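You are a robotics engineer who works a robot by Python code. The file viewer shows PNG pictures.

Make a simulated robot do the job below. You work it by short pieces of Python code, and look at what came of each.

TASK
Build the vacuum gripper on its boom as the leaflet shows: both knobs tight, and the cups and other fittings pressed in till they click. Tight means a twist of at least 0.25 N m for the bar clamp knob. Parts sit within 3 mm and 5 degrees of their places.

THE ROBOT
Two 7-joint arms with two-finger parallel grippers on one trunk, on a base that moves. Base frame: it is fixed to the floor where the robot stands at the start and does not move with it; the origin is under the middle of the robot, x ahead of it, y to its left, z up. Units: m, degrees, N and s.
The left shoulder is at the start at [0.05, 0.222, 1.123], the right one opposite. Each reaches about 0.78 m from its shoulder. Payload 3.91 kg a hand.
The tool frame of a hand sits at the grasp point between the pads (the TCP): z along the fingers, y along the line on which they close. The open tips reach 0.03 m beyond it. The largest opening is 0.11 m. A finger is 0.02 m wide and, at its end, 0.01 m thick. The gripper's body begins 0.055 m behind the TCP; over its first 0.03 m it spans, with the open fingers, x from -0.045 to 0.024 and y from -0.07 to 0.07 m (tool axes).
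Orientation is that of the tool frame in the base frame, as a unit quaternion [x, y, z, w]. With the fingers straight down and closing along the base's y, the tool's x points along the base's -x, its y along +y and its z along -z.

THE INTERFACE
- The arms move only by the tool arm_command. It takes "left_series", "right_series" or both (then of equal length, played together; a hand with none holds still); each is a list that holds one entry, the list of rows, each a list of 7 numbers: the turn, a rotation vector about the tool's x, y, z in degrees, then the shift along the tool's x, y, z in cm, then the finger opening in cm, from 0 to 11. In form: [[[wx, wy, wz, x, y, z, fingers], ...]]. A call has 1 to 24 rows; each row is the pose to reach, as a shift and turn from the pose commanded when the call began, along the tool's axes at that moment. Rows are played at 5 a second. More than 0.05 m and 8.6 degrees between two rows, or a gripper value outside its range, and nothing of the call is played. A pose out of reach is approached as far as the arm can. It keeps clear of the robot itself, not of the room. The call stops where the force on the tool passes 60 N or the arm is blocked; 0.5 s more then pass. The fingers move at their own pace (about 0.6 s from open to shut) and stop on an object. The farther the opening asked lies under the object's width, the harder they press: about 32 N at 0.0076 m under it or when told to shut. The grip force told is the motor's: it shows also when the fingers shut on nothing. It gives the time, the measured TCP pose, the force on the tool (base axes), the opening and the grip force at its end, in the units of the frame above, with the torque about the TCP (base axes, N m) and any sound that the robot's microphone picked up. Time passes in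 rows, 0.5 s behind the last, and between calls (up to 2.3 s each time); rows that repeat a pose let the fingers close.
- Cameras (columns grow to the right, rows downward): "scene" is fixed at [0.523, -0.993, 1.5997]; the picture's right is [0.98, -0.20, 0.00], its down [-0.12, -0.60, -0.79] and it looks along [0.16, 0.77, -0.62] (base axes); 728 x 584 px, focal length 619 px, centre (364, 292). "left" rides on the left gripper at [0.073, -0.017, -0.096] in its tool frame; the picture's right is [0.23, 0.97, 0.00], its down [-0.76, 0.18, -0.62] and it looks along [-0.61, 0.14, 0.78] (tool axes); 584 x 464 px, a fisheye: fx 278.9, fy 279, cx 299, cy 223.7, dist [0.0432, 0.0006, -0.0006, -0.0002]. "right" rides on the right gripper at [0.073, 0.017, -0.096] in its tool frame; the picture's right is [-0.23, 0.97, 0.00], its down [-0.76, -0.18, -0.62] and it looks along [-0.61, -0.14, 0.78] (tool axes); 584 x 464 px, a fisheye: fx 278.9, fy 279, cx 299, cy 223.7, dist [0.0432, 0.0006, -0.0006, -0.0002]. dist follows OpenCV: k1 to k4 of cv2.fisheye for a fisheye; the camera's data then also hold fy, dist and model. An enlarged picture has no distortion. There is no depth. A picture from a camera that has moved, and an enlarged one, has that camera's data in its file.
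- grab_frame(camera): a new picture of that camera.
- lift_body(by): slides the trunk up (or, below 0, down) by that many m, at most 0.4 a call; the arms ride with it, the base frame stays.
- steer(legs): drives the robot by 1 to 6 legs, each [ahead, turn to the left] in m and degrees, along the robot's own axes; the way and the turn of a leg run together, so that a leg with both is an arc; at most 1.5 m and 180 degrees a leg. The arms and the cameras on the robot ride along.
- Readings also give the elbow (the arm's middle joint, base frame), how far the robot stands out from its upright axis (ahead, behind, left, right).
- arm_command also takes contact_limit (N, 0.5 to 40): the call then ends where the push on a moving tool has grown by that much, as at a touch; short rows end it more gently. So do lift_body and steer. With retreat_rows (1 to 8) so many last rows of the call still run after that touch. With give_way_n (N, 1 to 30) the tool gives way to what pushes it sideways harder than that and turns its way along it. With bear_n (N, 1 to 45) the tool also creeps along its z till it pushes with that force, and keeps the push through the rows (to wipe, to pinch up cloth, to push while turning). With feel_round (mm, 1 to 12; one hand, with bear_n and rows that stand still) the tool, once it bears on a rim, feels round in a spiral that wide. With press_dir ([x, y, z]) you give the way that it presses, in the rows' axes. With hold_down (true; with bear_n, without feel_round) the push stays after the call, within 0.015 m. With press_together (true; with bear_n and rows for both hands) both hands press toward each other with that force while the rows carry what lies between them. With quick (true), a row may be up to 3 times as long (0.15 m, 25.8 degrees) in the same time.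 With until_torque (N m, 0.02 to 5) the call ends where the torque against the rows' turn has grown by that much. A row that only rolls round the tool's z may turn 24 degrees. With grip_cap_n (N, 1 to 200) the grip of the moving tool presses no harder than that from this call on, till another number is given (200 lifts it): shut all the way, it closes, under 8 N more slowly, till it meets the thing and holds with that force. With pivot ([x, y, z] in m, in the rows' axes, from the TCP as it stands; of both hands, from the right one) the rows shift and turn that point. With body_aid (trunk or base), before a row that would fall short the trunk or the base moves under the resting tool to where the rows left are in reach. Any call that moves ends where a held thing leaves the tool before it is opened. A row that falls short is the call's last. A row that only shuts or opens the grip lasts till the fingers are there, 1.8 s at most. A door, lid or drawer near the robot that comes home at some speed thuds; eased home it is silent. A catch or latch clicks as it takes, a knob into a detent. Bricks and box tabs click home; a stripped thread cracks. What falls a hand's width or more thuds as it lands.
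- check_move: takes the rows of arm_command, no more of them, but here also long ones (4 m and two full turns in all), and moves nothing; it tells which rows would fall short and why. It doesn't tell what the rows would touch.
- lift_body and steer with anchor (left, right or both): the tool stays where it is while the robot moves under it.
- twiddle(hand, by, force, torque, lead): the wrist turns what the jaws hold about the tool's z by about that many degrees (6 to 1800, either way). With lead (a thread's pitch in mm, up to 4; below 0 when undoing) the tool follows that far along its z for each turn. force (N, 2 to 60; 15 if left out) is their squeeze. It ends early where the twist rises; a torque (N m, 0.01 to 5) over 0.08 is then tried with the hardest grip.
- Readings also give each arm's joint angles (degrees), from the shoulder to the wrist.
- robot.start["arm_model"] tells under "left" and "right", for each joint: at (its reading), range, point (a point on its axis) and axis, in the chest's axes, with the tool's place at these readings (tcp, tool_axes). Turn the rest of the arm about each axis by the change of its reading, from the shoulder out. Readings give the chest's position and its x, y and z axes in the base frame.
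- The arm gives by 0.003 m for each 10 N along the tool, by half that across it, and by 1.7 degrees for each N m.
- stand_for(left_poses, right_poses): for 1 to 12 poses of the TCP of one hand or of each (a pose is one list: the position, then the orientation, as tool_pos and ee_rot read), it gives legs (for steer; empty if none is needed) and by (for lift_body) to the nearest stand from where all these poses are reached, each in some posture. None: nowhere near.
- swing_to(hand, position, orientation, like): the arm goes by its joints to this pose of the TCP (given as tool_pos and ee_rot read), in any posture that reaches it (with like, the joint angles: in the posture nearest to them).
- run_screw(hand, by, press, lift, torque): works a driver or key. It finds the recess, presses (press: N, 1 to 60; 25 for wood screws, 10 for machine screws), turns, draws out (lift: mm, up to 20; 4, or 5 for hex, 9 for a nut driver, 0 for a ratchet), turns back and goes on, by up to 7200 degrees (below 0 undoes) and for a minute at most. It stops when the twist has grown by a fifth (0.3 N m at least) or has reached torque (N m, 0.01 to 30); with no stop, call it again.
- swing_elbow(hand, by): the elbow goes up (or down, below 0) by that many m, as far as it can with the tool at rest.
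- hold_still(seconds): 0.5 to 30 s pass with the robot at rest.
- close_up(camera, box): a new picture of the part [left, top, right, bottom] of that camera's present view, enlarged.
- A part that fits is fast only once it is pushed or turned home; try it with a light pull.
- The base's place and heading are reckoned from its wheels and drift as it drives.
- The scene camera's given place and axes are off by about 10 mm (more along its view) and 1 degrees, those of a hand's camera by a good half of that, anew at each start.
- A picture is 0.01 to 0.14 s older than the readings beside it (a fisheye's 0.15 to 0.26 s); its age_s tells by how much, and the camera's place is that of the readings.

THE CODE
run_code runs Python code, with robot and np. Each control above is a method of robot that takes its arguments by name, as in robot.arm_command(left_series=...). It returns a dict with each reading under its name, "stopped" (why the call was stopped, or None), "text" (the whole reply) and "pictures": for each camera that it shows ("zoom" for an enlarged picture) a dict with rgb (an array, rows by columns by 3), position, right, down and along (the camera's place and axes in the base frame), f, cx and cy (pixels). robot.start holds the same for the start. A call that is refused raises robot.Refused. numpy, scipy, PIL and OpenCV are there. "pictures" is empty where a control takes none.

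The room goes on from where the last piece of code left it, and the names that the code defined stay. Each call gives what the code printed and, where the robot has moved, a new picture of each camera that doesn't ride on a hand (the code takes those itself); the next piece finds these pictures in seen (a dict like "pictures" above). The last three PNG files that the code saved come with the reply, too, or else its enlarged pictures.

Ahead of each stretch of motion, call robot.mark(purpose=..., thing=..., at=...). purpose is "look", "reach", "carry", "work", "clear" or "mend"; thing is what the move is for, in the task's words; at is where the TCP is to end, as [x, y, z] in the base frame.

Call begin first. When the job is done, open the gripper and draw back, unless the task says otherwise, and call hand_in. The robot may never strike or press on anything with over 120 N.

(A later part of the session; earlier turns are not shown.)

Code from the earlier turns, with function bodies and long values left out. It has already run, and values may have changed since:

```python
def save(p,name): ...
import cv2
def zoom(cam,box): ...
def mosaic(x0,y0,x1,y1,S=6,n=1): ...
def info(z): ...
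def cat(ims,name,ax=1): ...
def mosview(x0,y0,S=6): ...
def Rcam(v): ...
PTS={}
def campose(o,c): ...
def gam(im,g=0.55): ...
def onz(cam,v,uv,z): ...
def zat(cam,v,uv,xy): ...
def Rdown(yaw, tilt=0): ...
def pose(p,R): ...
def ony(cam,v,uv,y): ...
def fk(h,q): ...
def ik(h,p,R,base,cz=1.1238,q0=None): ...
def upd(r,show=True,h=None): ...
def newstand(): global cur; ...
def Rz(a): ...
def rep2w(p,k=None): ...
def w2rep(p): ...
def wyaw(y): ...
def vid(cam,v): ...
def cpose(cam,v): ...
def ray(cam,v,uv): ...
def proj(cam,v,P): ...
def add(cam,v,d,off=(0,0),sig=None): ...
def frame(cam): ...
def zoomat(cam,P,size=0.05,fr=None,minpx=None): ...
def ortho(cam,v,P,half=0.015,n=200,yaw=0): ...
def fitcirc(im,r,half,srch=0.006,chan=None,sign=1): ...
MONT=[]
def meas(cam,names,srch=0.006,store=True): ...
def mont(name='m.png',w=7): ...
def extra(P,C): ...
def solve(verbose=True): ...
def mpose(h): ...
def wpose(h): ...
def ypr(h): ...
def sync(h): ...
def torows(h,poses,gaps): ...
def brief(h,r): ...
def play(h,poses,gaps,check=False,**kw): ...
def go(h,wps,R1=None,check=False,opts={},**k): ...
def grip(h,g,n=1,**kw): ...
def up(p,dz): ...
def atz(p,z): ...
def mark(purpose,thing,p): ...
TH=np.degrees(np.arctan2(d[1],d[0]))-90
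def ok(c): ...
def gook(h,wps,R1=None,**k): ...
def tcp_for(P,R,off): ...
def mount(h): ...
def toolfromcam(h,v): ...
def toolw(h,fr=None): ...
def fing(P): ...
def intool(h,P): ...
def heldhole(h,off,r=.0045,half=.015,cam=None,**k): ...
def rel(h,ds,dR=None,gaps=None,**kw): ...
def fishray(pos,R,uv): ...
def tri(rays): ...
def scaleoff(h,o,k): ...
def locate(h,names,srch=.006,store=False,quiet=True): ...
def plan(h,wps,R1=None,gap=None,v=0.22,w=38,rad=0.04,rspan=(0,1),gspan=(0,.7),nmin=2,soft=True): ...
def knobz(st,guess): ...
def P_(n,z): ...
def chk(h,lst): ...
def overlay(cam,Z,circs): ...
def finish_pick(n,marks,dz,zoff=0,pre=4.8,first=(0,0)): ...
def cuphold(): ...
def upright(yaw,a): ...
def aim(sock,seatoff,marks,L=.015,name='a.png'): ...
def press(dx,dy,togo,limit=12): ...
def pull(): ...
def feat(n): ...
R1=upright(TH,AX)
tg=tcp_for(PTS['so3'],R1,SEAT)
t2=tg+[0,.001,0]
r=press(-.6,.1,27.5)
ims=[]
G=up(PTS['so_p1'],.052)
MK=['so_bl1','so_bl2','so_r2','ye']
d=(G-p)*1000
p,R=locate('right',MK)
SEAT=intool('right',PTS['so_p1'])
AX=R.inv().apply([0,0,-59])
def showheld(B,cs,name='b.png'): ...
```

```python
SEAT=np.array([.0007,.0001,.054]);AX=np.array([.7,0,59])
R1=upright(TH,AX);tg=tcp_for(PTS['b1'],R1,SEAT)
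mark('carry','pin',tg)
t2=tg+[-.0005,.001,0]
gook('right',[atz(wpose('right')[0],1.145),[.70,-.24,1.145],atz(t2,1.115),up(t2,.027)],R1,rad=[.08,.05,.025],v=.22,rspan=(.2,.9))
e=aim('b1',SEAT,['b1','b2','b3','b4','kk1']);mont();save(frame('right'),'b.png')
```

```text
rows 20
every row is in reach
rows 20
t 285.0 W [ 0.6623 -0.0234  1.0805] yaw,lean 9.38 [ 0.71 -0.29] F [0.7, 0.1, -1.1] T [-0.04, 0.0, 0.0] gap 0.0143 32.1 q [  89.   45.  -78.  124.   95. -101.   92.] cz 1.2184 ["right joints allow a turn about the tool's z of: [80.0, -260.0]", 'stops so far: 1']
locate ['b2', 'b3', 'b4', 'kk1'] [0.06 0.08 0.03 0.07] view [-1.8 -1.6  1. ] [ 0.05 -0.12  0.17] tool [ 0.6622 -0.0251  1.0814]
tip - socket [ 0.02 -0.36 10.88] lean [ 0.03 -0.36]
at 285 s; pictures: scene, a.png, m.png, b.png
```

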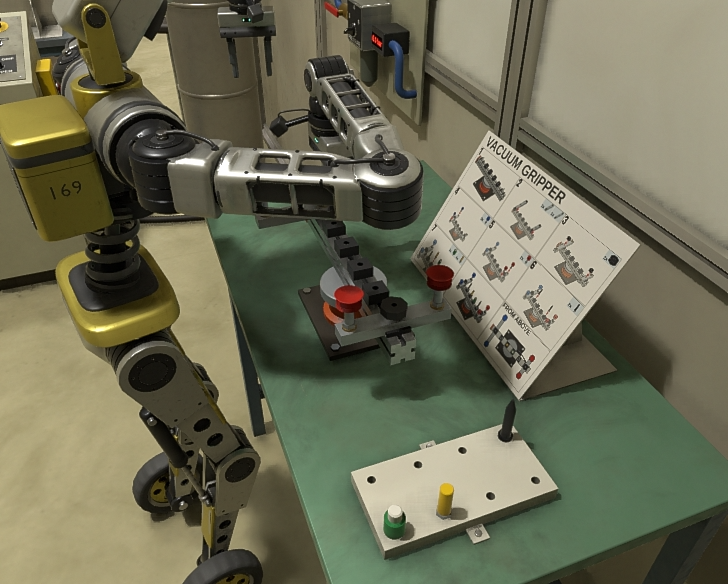

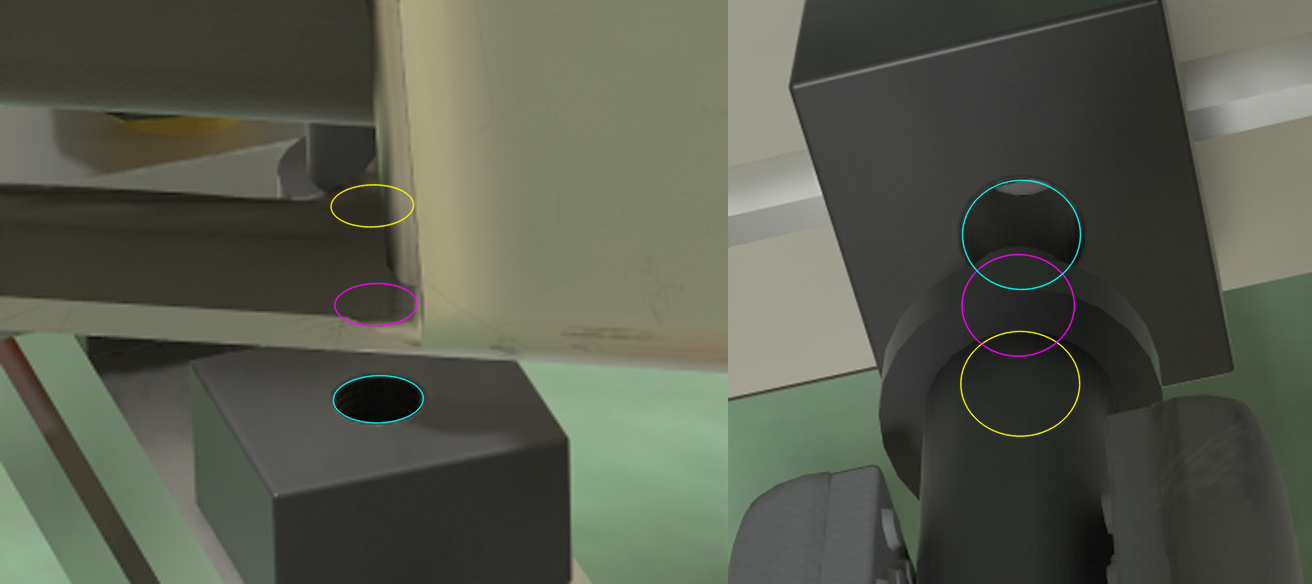

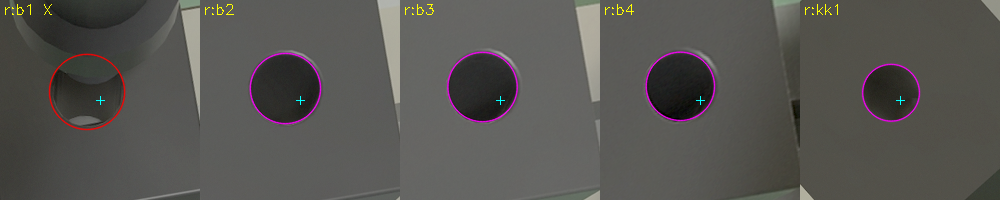

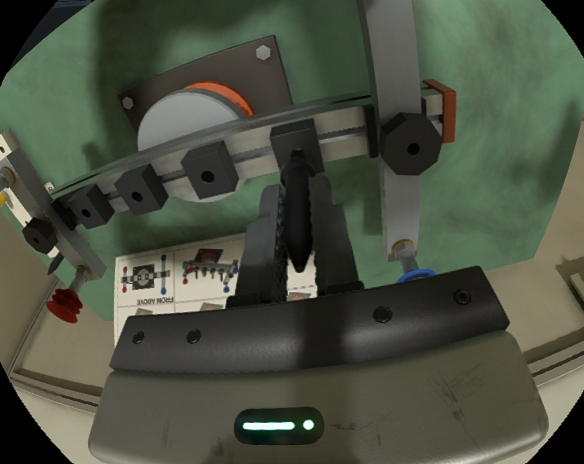

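```python
mark('work','pin',tg)
r=press(0,.25,25.7)
if 'snap' in r['text']: print(pull())
e=aim('b1',SEAT,['b2','b3','b4','kk1']);MONT.clear()
```

```text
t 287.7 W [ 0.6615 -0.0237  1.0558] yaw,lean 9.38 [ 0.58 -0.07] F [-3.0, 1.0, 6.0] T [0.07, 0.11, -0.01] gap 0.0143 32.1 q [ 86.  46. -79. 125.  91. -98.  91.] cz 1.2184 ["right joints allow a turn about the tool's z of: [80.0, -260.0]", 'heard: snap', 'stops so far: 1']
t 288.2 W [ 0.6616 -0.0237  1.0558] yaw,lean 9.38 [0.57 0.05] F [-2.7, 3.2, -4.7] T [0.17, 0.03, -0.01] gap 0.0143 31.7 q [ 86.  46. -79. 125.  91. -98.  92.] cz 1.2187 ["right joints allow a turn about the tool's z of: [80.0, -260.0]", 'stops so far: 1']
pull -4.7 rose 0.0
True
locate ['b2', 'b3', 'b4', 'kk1'] [0.05 0.06 0.01 0.07] view [-0.7 -1.4 -0.5] [ 0.05 -0.07  0.2 ] tool [ 0.6624 -0.0251  1.0559]
tip - socket [  0.02  -0.07 -14.62] lean [-0.16 -0.13]
at 288 s; pictures: scene, a.png
```

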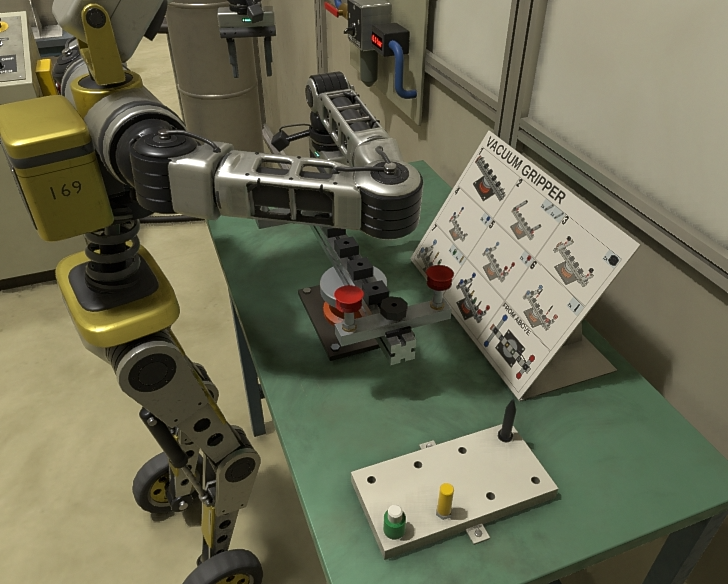

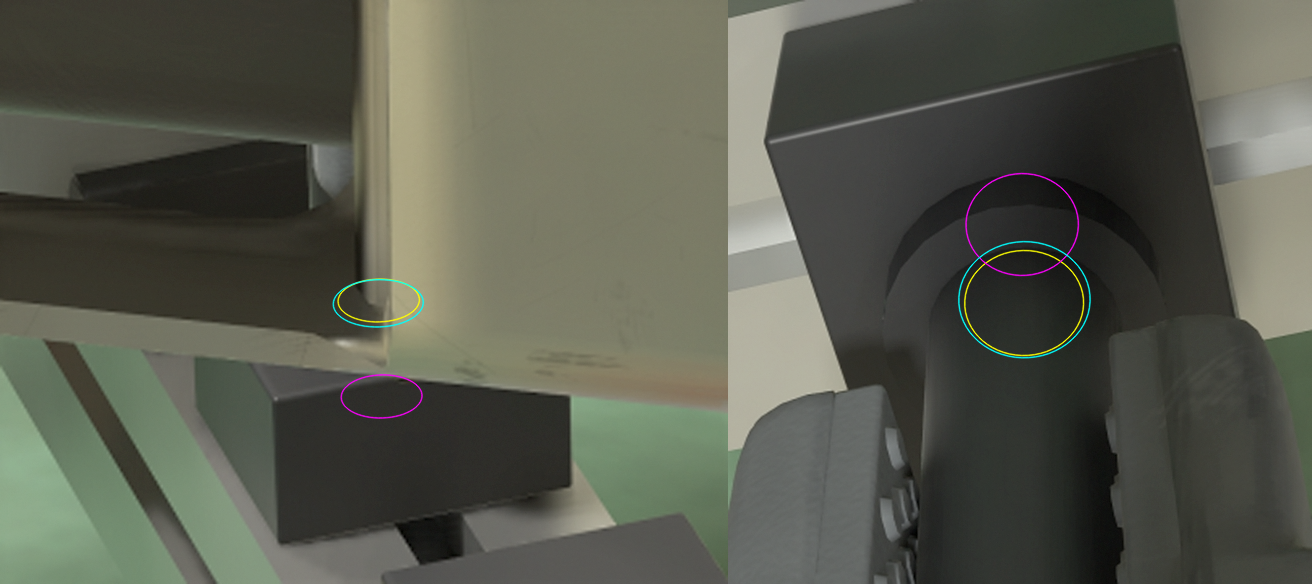

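```python
mark('clear','pin',P_('b1',1.14))
grip('right',3.6)
G=up(PTS['so_p2'],.052)
mark('reach','second pin',G)
g2=G+[-.001,.001,0]
gook('right',[atz(wpose('right')[0],1.142),[.775,-.34,1.13],atz(g2,1.06),up(g2,.01)],Rdown(TH),rad=[.025,.05,.05],v=.22,rspan=(.15,.8))
MK=['so_p1','so_bl2','so_r2']
p,R=locate('right',MK);d=(G-p)*1000;print(d);MONT.clear()
finish_pick('so_p2',MK,10,zoff=.053,pre=2.2,first=d[:2]*.5)
p,R=locate('right',MK);SEAT=intool('right',PTS['so_p2']);AX=R.inv().apply([0,0,-59]);print(SEAT*1000,AX);mont()
showheld(PTS['so_p2'],[(0,.011),(.005,.011),(.06,.007),(.0775,.002)])
```

```text
t 289.2 W [ 0.6616 -0.0238  1.0558] yaw,lean 9.38 [0.57 0.05] F [0.7, 0.2, -0.3] T [0.01, 0.0, 0.03] gap 0.0361 0.2 q [ 86.  46. -79. 125.  91. -98.  92.] cz 1.2189 ["right joints allow a turn about the tool's z of: [80.0, -260.0]", 'stops so far: 1']
rows 20
every row is in reach
rows 20
t 293.5 W [ 0.8416 -0.4669  0.9461] yaw,lean 9.38 [ 0.16 -0.56] F [-1.1, 0.3, -0.5] T [0.02, 0.0, -0.05] gap 0.0361 0.0 q [ 68.  86. -83.  69.  93. -76.  -5.] cz 1.2189 ["right joints allow a turn about the tool's z of: [170.0, -160.0]", 'stops so far: 1']
locate ['so_p1', 'so_bl2', 'so_r2'] [0.15 0.06 0.15] view [-0.6 -2.7  2. ] [ 0.01 -0.21  0.13] tool [ 0.841  -0.468   0.9468]
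[  1.0428   2.1107 -13.4291]
t 294.2 W [ 0.8421 -0.4657  0.9365] yaw,lean 9.38 [ 0.15 -0.45] F [0.4, -0.1, -0.4] T [0.02, -0.02, 0.0] gap 0.0361 0.0 q [ 67.  85. -83.  68.  94. -74.  -5.] cz 1.2189 ["right joints allow a turn about the tool's z of: [170.0, -160.0]", 'stops so far: 1']
locate ['so_p1', 'so_bl2', 'so_r2'] [0.1  0.07 0.07] view [-1.1 -2.3  3.4] [ 0.01 -0.14  0.06] tool [ 0.8425 -0.4661  0.9378]
to go [-0.523   0.1959 -3.3883]
t 295.1 W [ 0.8414 -0.4653  0.935 ] yaw,lean 9.38 [ 0.15 -0.45] F [0.0, 0.4, 2.4] T [0.01, 0.01, 0.04] gap 0.0141 32.2 q [ 66.  85. -83.  68.  94. -74.  -5.] cz 1.2189 ["right joints allow a turn about the tool's z of: [170.0, -160.0]", 'stops so far: 1']
locate ['so_p1', 'so_bl2', 'so_r2'] [0.07 0.04 0.06] view [-0.6 -2.7  0.5] [ 0.01 -0.11  0.06] tool [ 0.8421 -0.466   0.9348]
[ 0.1073  0.5512 53.4189] [ 0.0658  0.4933 58.9979]
at 295 s; pictures: scene, m.png, b.png
```

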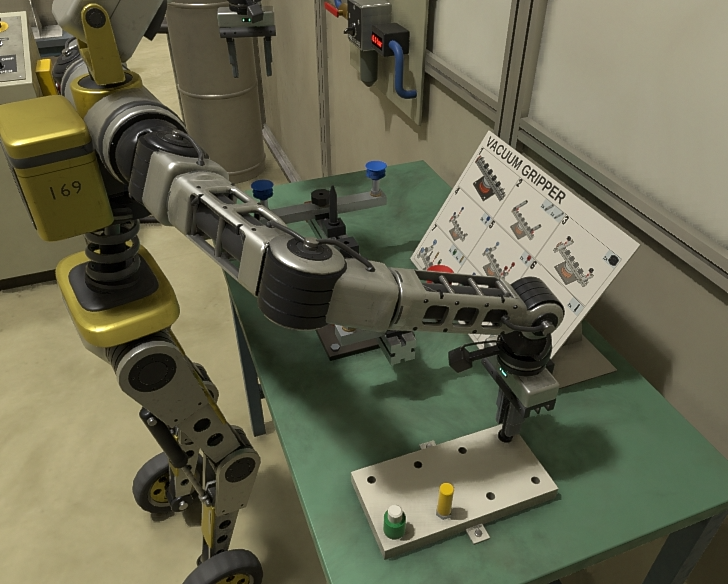

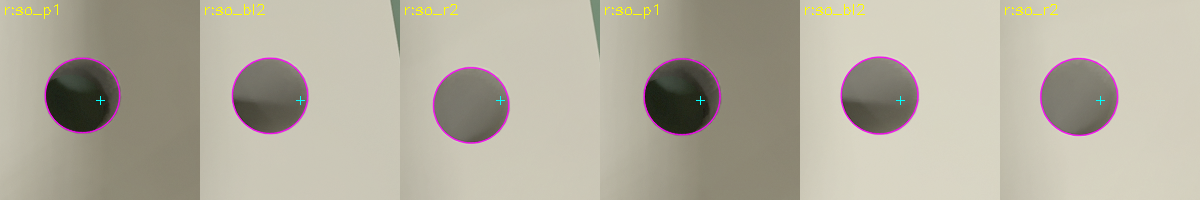

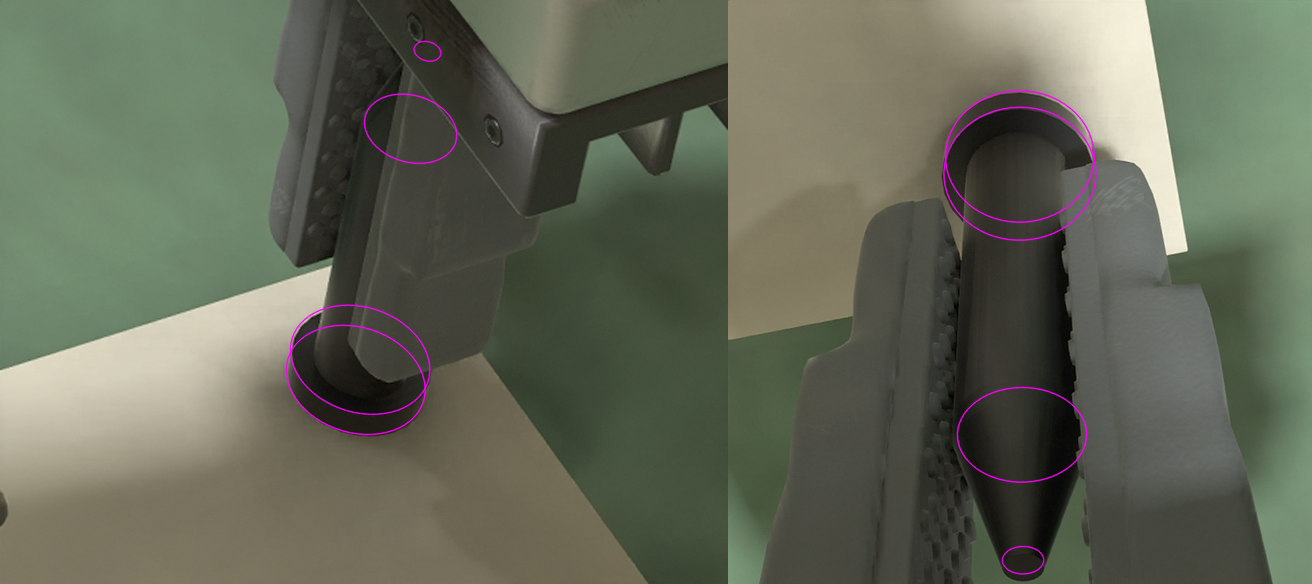

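```python
SEAT=np.array([.0001,.0001,.0534]);AX=np.array([.3,0,59])
R1=upright(TH,AX);tg=tcp_for(PTS['b4'],R1,SEAT)
mark('carry','second pin',tg)
t2=tg+[-.0005,.0013,0]
gook('right',[atz(wpose('right')[0],1.15),atz(t2,1.145),up(t2,.027)],R1,rad=[.08,.04],v=.2,rspan=(.2,.9))
e=aim('b4',SEAT,['b3','b2','kk2','so_r1','so_bl1']);mont();save(frame('right'),'b.png')
```

```text
rows 17
every row is in reach
rows 17
t 298.8 W [ 0.6965 -0.2324  1.0811] yaw,lean 9.38 [ 0.62 -0.52] F [-0.1, 0.5, -0.9] T [0.03, 0.04, -0.03] gap 0.0141 32.6 q [ 75.  90. -63. 130.  97. -99.  53.] cz 1.2189 ["right joints allow a turn about the tool's z of: [120.0, -220.0]", 'stops so far: 1']
locate ['b3', 'b2', 'kk2', 'so_r1'] [0.04 0.01 0.1  0.16] view [-1.  -1.9  1.4] [0.02 0.04 0.12] tool [ 0.6961 -0.2338  1.0833]
tip - socket [ 0.01 -2.12 13.38] lean [ 0.3  -0.44]
at 299 s; pictures: scene, a.png, m.png, b.png
```

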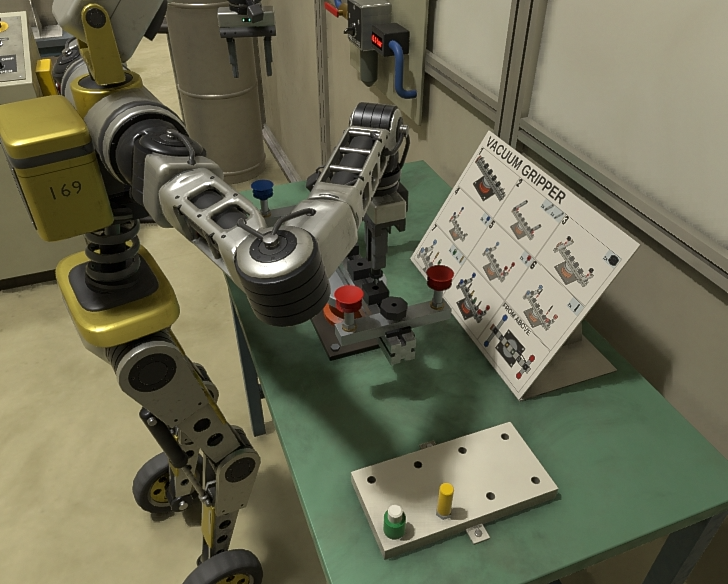

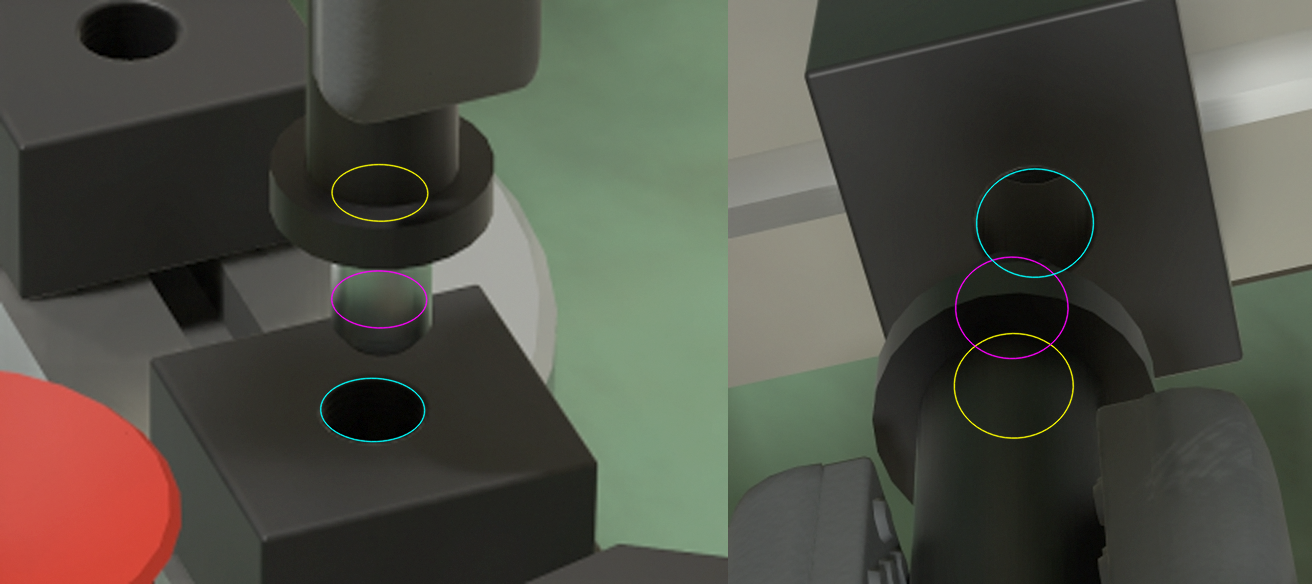

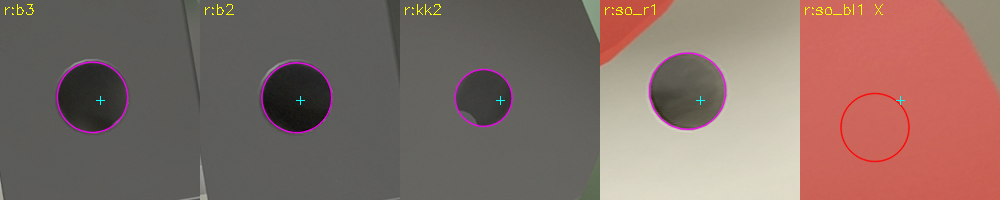

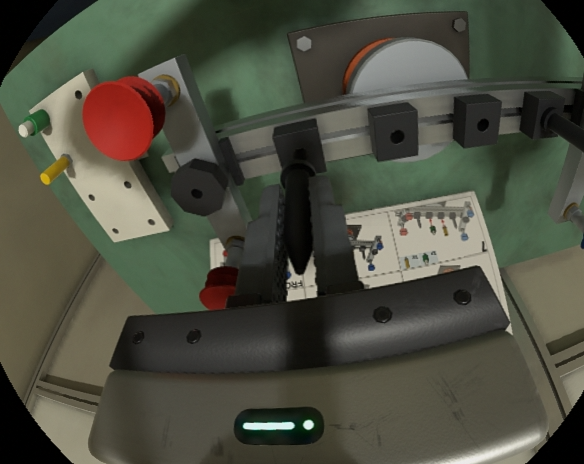

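```python
rel('right',[(-.15,1.9,-3.5),(-.15,1.9,-6)])
e=aim('b4',SEAT,['b3','b2','kk2','so_r1'],name='c.png');MONT.clear()
if np.linalg.norm(e[:2])<1.0:
    mark('work','second pin',tg)
    r=press(-e[0]*.7-.1,-e[1]*.7,20.8)
    if 'snap' in r['text']: print(pull())
    e=aim('b4',SEAT,['b3','b2','kk2']);MONT.clear()
```

```text
t 299.6 W [ 0.6959 -0.2285  1.0759] yaw,lean 9.61 [ 0.5  -0.42] F [0.3, 0.4, -1.1] T [-0.01, 0.01, -0.01] gap 0.0141 32.2 q [ 74.  89. -63. 130.  96. -98.  53.] cz 1.2189 ["right joints allow a turn about the tool's z of: [120.0, -220.0]", 'stops so far: 1']
locate ['b3', 'b2', 'kk2', 'so_r1'] [0.06 0.03 0.12 0.21] view [ 0.1 -2.1  1.4] [-0.01  0.1   0.23] tool [ 0.6959 -0.2311  1.0766]
tip - socket [-0.1   0.68  6.68] lean [ 0.39 -0.41]
t 301.7 W [ 0.6983 -0.2299  1.0563] yaw,lean 9.5 [ 0.48 -0.19] F [1.3, -2.3, 4.7] T [0.34, 0.37, -0.01] gap 0.0141 31.9 q [ 71.  90. -66. 130.  93. -94.  53.] cz 1.2191 ["right joints allow a turn about the tool's z of: [120.0, -220.0]", 'heard: snap', 'stops so far: 1']
t 302.2 W [ 0.6983 -0.23    1.0563] yaw,lean 9.5 [ 0.48 -0.19] F [0.0, -0.3, -2.4] T [0.14, 0.04, -0.03] gap 0.0141 31.7 q [ 71.  90. -65. 130.  93. -94.  53.] cz 1.2187 ["right joints allow a turn about the tool's z of: [120.0, -220.0]", 'stops so far: 1']
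pull -2.4 rose 0.0
False
locate ['b3', 'b2', 'kk2'] [0.06 0.06 0.04] view [-0.9 -0.9  1.7] [-0.01 -0.06  0.07] tool [ 0.6964 -0.2323  1.0549]
tip - socket [  0.14  -0.34 -15.02] lean [ 0.14 -0.22]
at 302 s; pictures: scene, c.png, a.png
```

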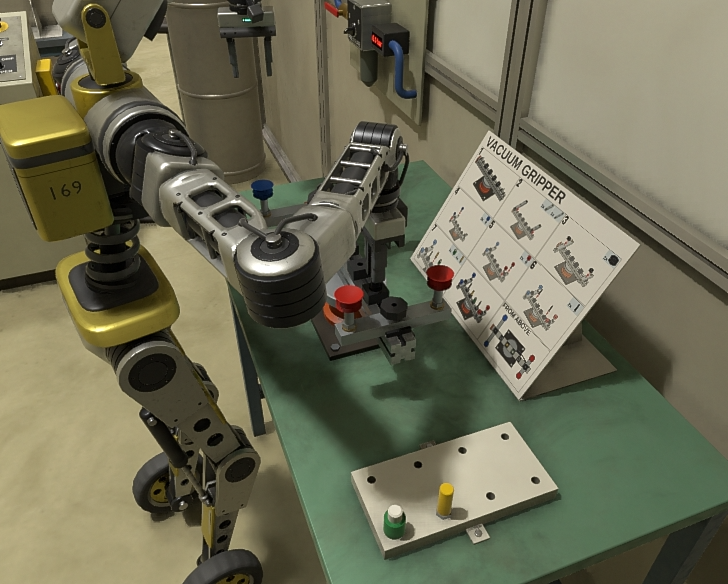

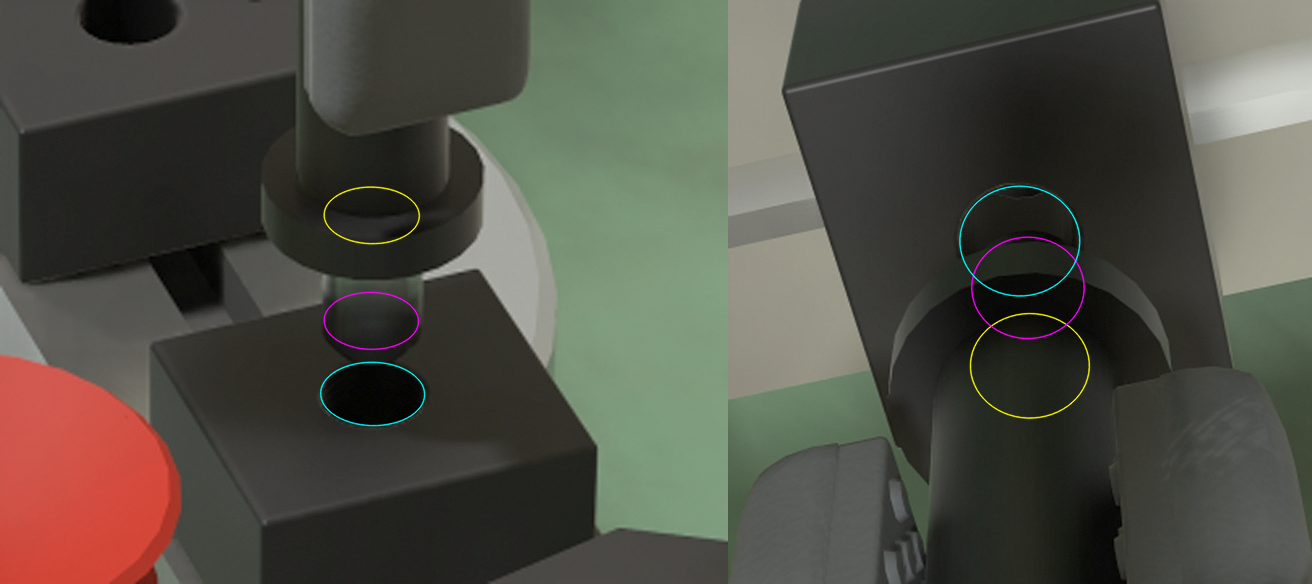

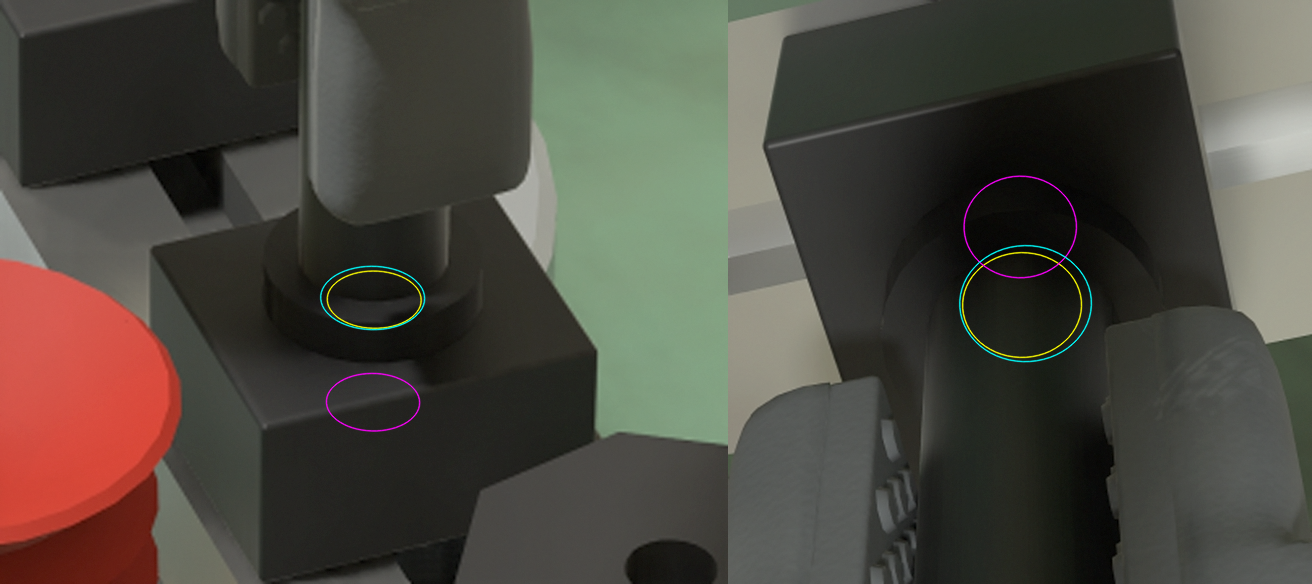

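```python
mark('clear','second pin',P_('b4',1.14))
grip('right',3.6)
G=up(PTS['so_ye'],.045)
mark('reach','yellow fitting',G)
g2=G+[-.0005,.002,0]
gook('right',[atz(wpose('right')[0],1.145),atz(g2,1.07),up(g2,.01)],Rdown(TH),rad=[.025,.07],v=.22,rspan=(.15,.8))
MK=['ye','gr','so_r1','so_bl1']
p,R=locate('right',MK);d=(G-p)*1000;print(d);MONT.clear()
finish_pick('so_ye',MK,10,zoff=.047,pre=2.6,first=d[:2]*.5)
p,R=locate('right',MK[1:]);SEAT=intool('right',PTS['so_ye']);AX=R.inv().apply([0,0,-59]);print(SEAT*1000,AX);mont()
showheld(PTS['so_ye'],[(0,.011),(.005,.009),(.052,.009)])
```

```text
t 302.8 W [ 0.6968 -0.2311  1.0559] yaw,lean 9.5 [ 0.47 -0.08] F [-0.2, -0.2, 0.2] T [0.02, 0.01, 0.01] gap 0.0362 0.0 q [ 71.  90. -65. 130.  94. -94.  53.] cz 1.2189 ["right joints allow a turn about the tool's z of: [120.0, -220.0]", 'stops so far: 1']
rows 17
every row is in reach
rows 17
t 306.7 W [ 0.7198 -0.5672  0.9405] yaw,lean 9.5 [ 0.27 -0.44] F [-0.1, 0.5, 0.1] T [-0.02, 0.01, -0.01] gap 0.0362 0.1 q [ 74. 108. -99.  78. 100. -67. -20.] cz 1.2192 ["right joints allow a turn about the tool's z of: [190.0, -150.0]", 'stops so far: 1']
locate ['gr', 'so_r1', 'so_bl1'] [0.04 0.11 0.06] view [ 0.7 -1.1  1.6] [ 0.   -0.04  0.07] tool [ 0.719  -0.5684  0.9397]
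[ -1.9346   0.5683 -13.2576]
t 307.4 W [ 0.7164 -0.5674  0.9297] yaw,lean 9.5 [ 0.15 -0.45] F [0.1, 0.3, 0.1] T [0.01, 0.0, -0.01] gap 0.0362 0.1 q [  74.  107. -101.   78.  101.  -65.  -20.] cz 1.2192 ["right joints allow a turn about the tool's z of: [190.0, -150.0]", 'stops so far: 1']
locate ['gr', 'so_r1', 'so_bl1'] [0.05 0.08 0.05] view [-0.7 -1.   1. ] [-0.   -0.06  0.09] tool [ 0.717  -0.568   0.9304]
to go [ 0.0652  0.1208 -1.9523]
t 308.2 W [ 0.7166 -0.5666  0.9296] yaw,lean 9.5 [ 0.15 -0.45] F [-0.2, 0.5, 1.0] T [0.0, 0.01, -0.02] gap 0.0169 31.8 q [  74.  107. -101.   78.  101.  -65.  -20.] cz 1.2192 ["right joints allow a turn about the tool's z of: [190.0, -150.0]", 'stops so far: 1']
locate ['gr', 'so_r1', 'so_bl1'] [0.05 0.08 0.07] view [-1.7 -1.4  1.1] [ 0.   -0.08  0.11] tool [ 0.7171 -0.5672  0.9284]
[ 0.1839 -0.3202 47.0061] [ 0.0539  0.4361 58.9984]
at 308 s; pictures: scene, m.png, b.png
```

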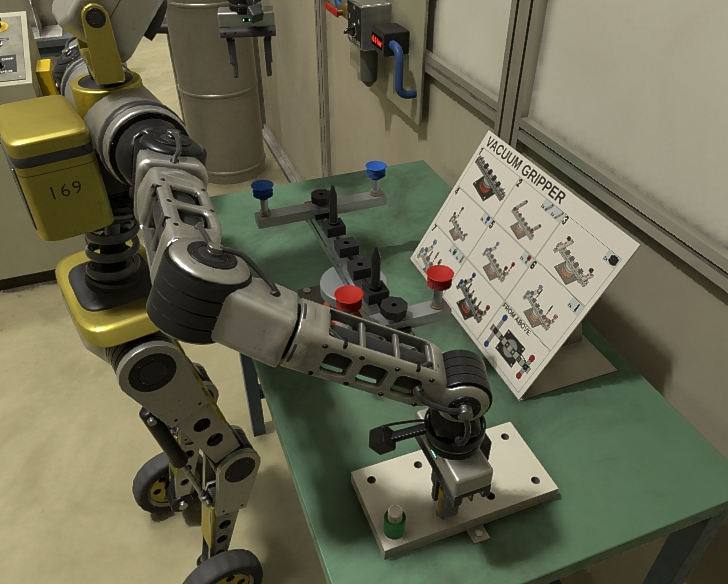

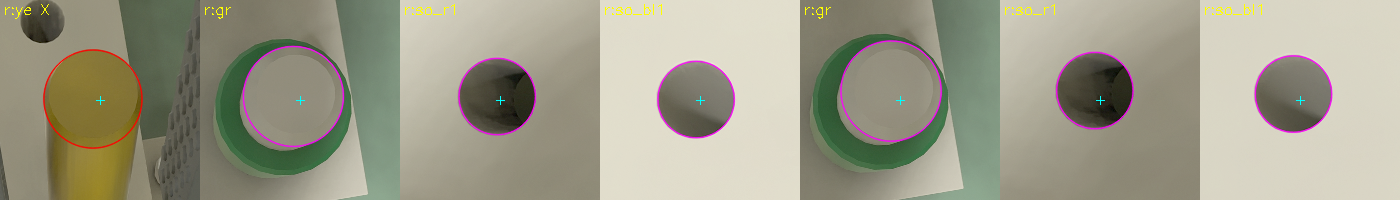

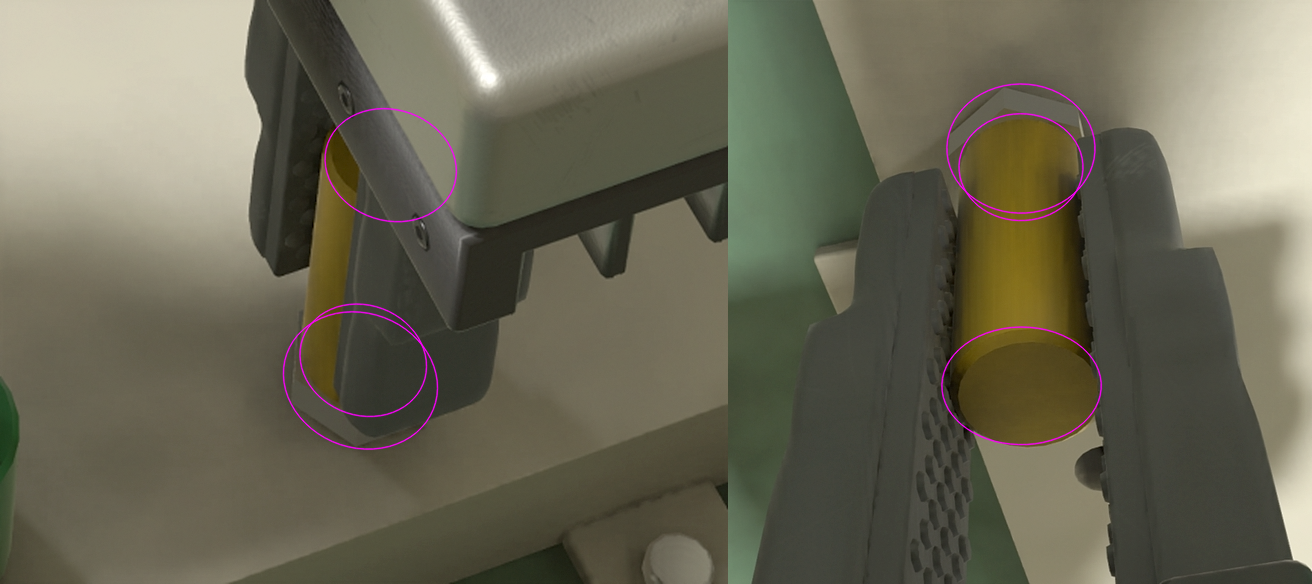

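```python
SEAT=np.array([.0002,-.0002,.047]);AX=np.array([.1,-.1,59])
R1=upright(TH,AX);tg=tcp_for(PTS['b2'],R1,SEAT)
mark('carry','yellow fitting',tg)
t2=tg+[-.0005,.0018,0]
gook('right',[atz(wpose('right')[0],1.1),[.70,-.36,1.16],atz(t2,1.16),up(t2,.027)],R1,rad=[.09,.06,.045],v=.22,rspan=(.2,.9))
MB=['b3','kk1','kk2','r1A','blB']
e=aim('b2',SEAT,MB);mont();save(frame('right'),'b.png')
```

```text
rows 20
every row is in reach
rows 20
t 312.6 W [ 0.6744 -0.0924  1.0749] yaw,lean 9.5 [ 0.37 -0.31] F [0.4, 0.2, -0.8] T [0.03, 0.0, 0.02] gap 0.0168 31.9 q [-33. 135.  34. 130. 115. -63.  72.] cz 1.2183 ["right joints allow a turn about the tool's z of: [110.0, -250.0]", 'stops so far: 1']
locate ['b3', 'kk1', 'kk2'] [0.1  0.04 0.13] view [ 0.3 -1.9  2.6] [-0.03 -0.16 -0.06] tool [ 0.6751 -0.0943  1.0773]
tip - socket [ 1.69 -0.88 13.79] lean [ 0.33 -0.51]
at 313 s; pictures: scene, a.png, m.png, b.png
```

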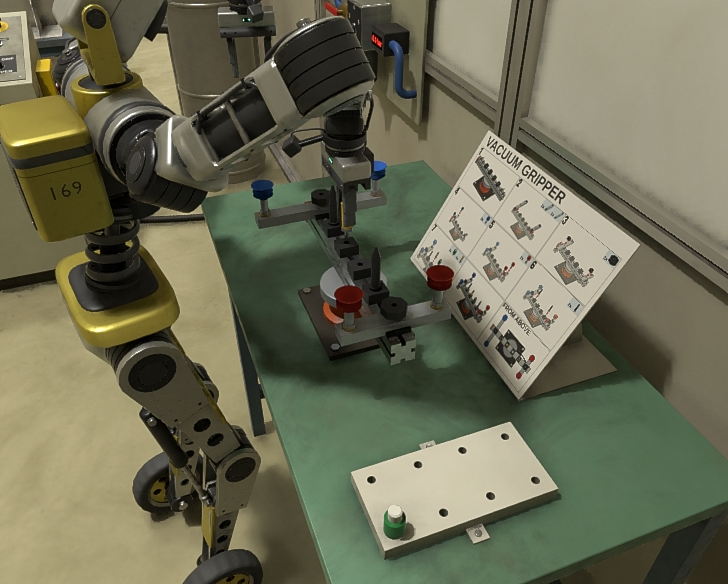

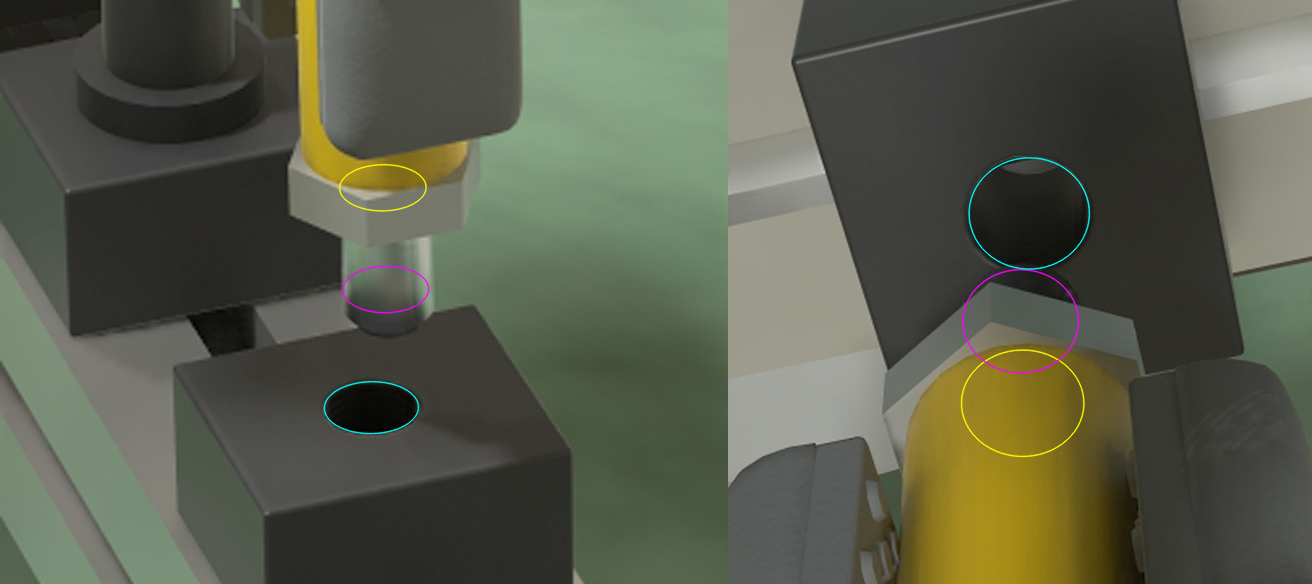

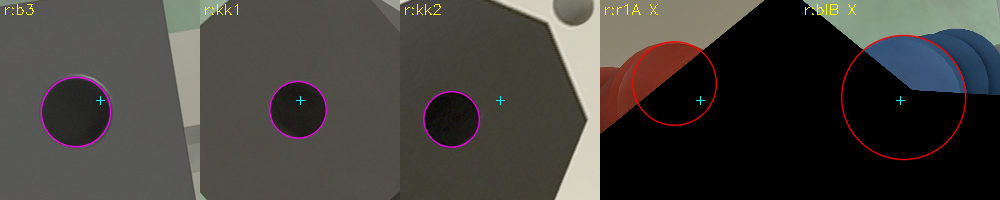

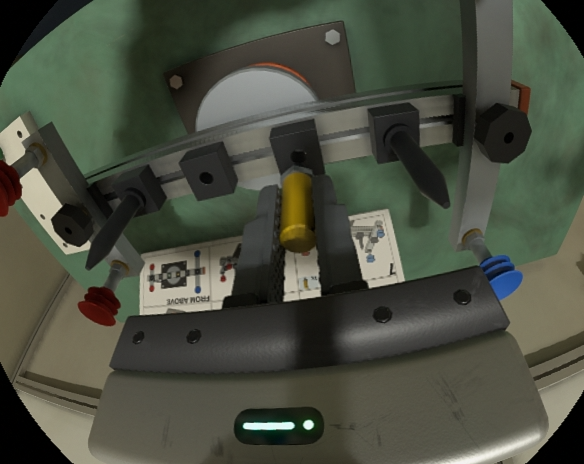

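```python
MB=['b3','kk1','kk2']
rel('right',[(-1.7,.55,-3.5),(-1.7,.55,-6)])
e=aim('b2',SEAT,MB,name='c.png');MONT.clear();e[:2]+=[.2,.25]
if np.linalg.norm(e[:2])<1.0:
    mark('work','yellow fitting',tg)
    r=press(-e[0]*.7,-e[1]*.7,21.3)
    if 'snap' in r['text']: print(pull())
    e=aim('b2',SEAT,MB);MONT.clear()
```

```text
t 313.4 W [ 0.6718 -0.092   1.0681] yaw,lean 9.38 [ 0.38 -0.43] F [-0.1, -0.2, -0.5] T [-0.01, -0.02, 0.02] gap 0.0168 31.4 q [-34. 135.  34. 130. 114. -61.  73.] cz 1.2182 ["right joints allow a turn about the tool's z of: [100.0, -250.0]", 'stops so far: 1']
locate ['b3', 'kk1', 'kk2'] [0.06 0.06 0.03] view [-0.9 -1.2  1. ] [ 0.02 -0.09  0.15] tool [ 0.6728 -0.0934  1.0699]
tip - socket [-0.58 -0.07  6.39] lean [ 0.33 -0.53]
t 315.6 W [ 0.6728 -0.0942  1.0482] yaw,lean 9.5 [ 0.35 -0.09] F [0.2, -3.0, 8.6] T [0.24, 0.22, 0.03] gap 0.0168 32.4 q [-40. 133.  36. 130. 108. -61.  76.] cz 1.2196 ["right joints allow a turn about the tool's z of: [100.0, -250.0]", 'heard: snap', 'stops so far: 1']
t 316.1 W [ 0.6729 -0.0942  1.0482] yaw,lean 9.5 [ 0.35 -0.09] F [1.9, 0.3, -5.5] T [0.04, -0.05, 0.01] gap 0.0168 31.8 q [-39. 133.  36. 131. 108. -61.  76.] cz 1.2199 ["right joints allow a turn about the tool's z of: [100.0, -250.0]", 'stops so far: 1']
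pull -5.5 rose 0.0
True
locate ['b3', 'kk1', 'kk2'] [0.1  0.07 0.07] view [ 0.7 -2.   1.2] [-0.   -0.11  0.07] tool [ 0.6735 -0.0941  1.0484]
tip - socket [ -0.05  -0.47 -15.09] lean [ 0.21 -0.27]
at 316 s; pictures: scene, c.png, a.png
```

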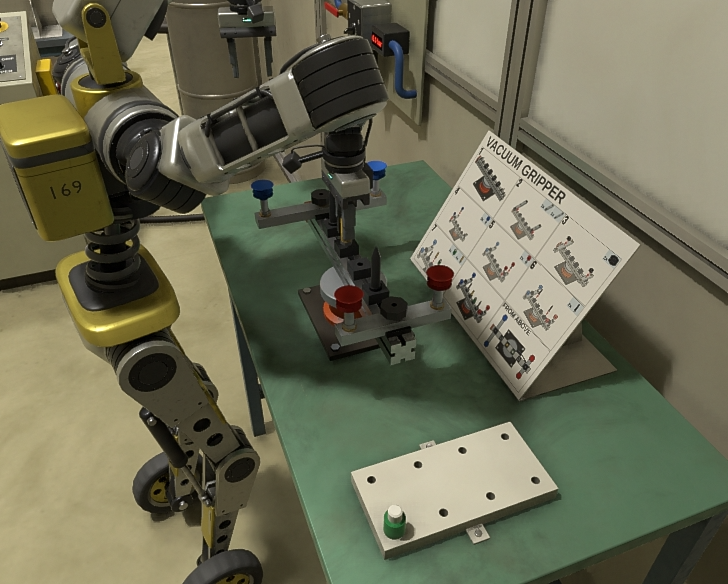

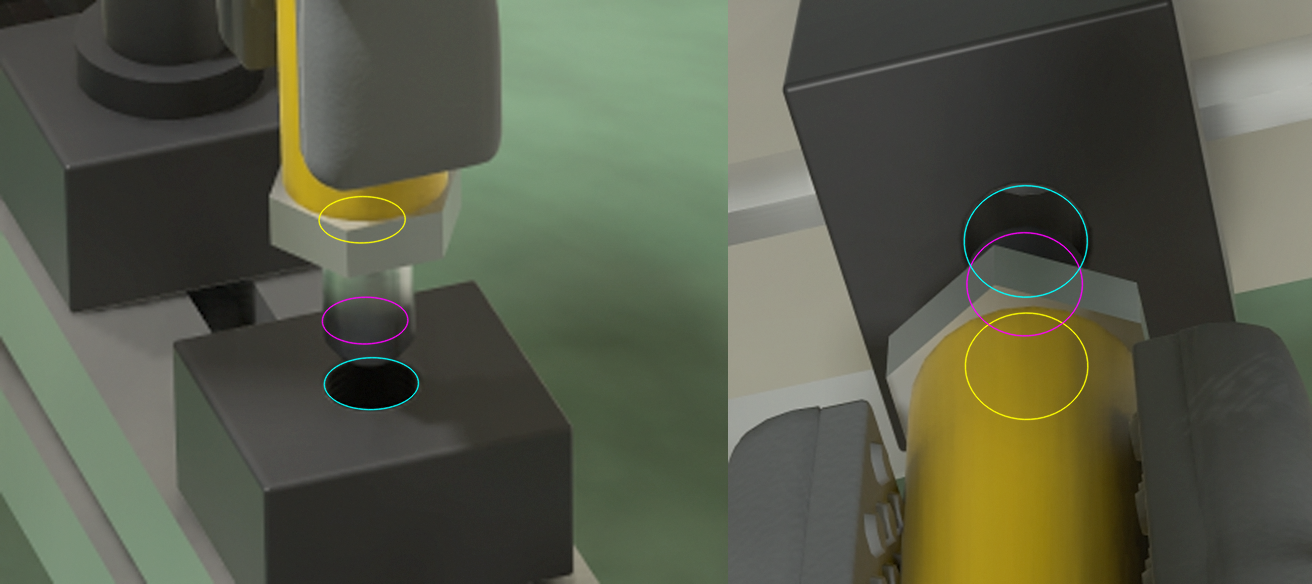

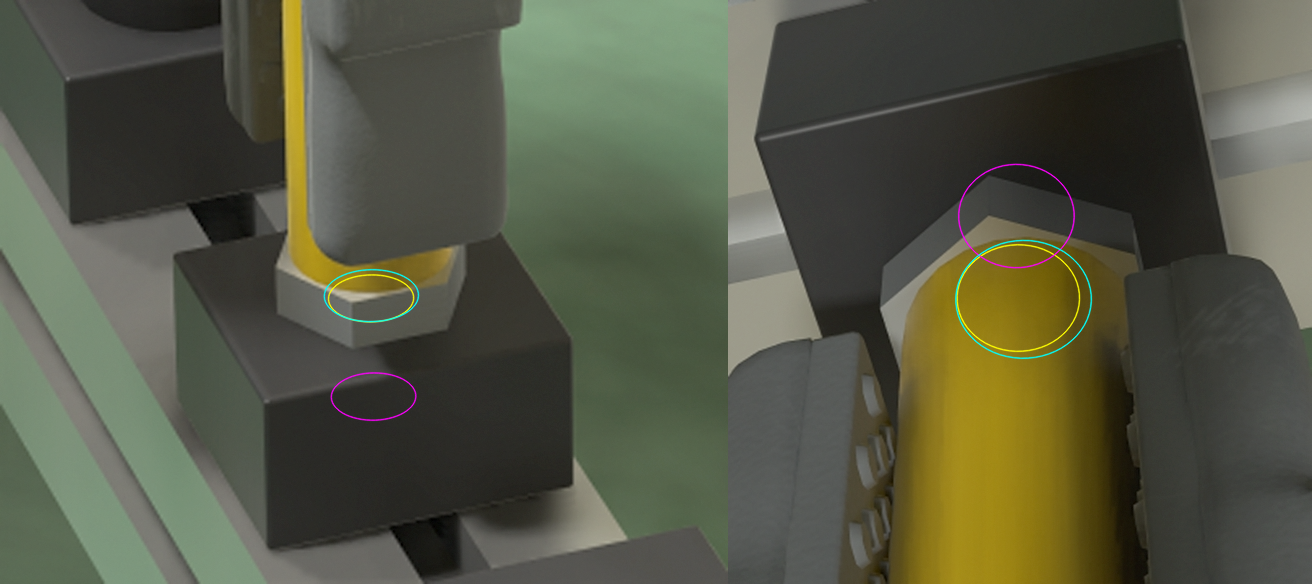

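```python
mark('clear','yellow fitting',P_('b2',1.14))
grip('right',3.8)
G=up(PTS['so_gr'],.038)
mark('reach','green fitting',G)
g2=G+[-.001,.002,-.001]
gook('right',[atz(wpose('right')[0],1.142),[.70,-.34,1.138],atz(g2,1.04),up(g2,.01)],Rdown(TH),gap=4.8,gspan=(.3,.6),rad=[.035,.06,.06],v=.22,rspan=(.15,.8))
MK=['gr','so_r1','so_bl1','so_ye','so_p1']
p,R=locate('right',MK);d=(G-p)*1000;print(d);MONT.clear()
finish_pick('so_gr',MK,10,zoff=.039,pre=3.6,first=d[:2]*.5)
p,R=locate('right',MK[1:]);SEAT=intool('right',PTS['so_gr']);AX=R.inv().apply([0,0,-59]);print(SEAT*1000,AX);mont()
showheld(PTS['so_gr'],[(0,.014),(.029,.014),(.042,.009)])
```

```text
t 317.1 W [ 0.6719 -0.0929  1.0483] yaw,lean 9.5 [ 0.35 -0.09] F [-0.3, 0.4, 0.0] T [0.01, 0.01, 0.02] gap 0.0378 0.1 q [-39. 133.  36. 131. 108. -61.  76.] cz 1.2189 ["right joints allow a turn about the tool's z of: [100.0, -250.0]", 'stops so far: 1']
rows 20
every row is in reach
rows 20
t 322.1 W [ 0.6479 -0.5794  0.9309] yaw,lean 9.49 [ 0.38 -0.43] F [-0.8, 0.0, 0.1] T [-0.01, 0.0, 0.02] gap 0.0479 0.1 q [-51.  49.  66.  88.  65. -96. -27.] cz 1.2188 ["right joints allow a turn about the tool's z of: [210.0, -140.0]", 'stops so far: 1']
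locate ['so_r1', 'so_bl1', 'so_ye'] [0.08 0.04 0.1 ] view [-0.8 -0.6  2.6] [ 0.02 -0.04  0.13] tool [ 0.6478 -0.5803  0.9329]
[  0.2564   0.9716 -13.4442]
t 322.8 W [ 0.6488 -0.5797  0.9214] yaw,lean 9.49 [ 0.38 -0.43] F [0.4, 0.1, 0.1] T [0.01, 0.0, -0.03] gap 0.0479 0.1 q [-50.  49.  65.  87.  64. -94. -27.] cz 1.2188 ["right joints allow a turn about the tool's z of: [220.0, -140.0]", 'stops so far: 1']
locate ['so_r1', 'so_bl1', 'so_ye'] [0.11 0.03 0.12] view [-1.7 -0.3  3.1] [ 0.04 -0.04  0.15] tool [ 0.6481 -0.5795  0.9233]
to go [-0.0839  0.1321 -2.8474]
t 323.7 W [ 0.6468 -0.578   0.9215] yaw,lean 9.49 [ 0.38 -0.43] F [-1.0, -1.2, 3.4] T [0.02, 0.0, 0.0] gap 0.0266 31.6 q [-50.  49.  64.  87.  64. -94. -27.] cz 1.2188 ["right joints allow a turn about the tool's z of: [220.0, -140.0]", 'stops so far: 1']
locate ['so_r1', 'so_bl1', 'so_ye'] [0.08 0.02 0.08] view [ 0.2 -1.1  1. ] [ 0.03 -0.05  0.1 ] tool [ 0.6474 -0.5788  0.9206]
[-0.3932 -0.237  39.2058] [ 0.2243  0.5714 58.9968]
at 324 s; pictures: scene, m.png, b.png
```

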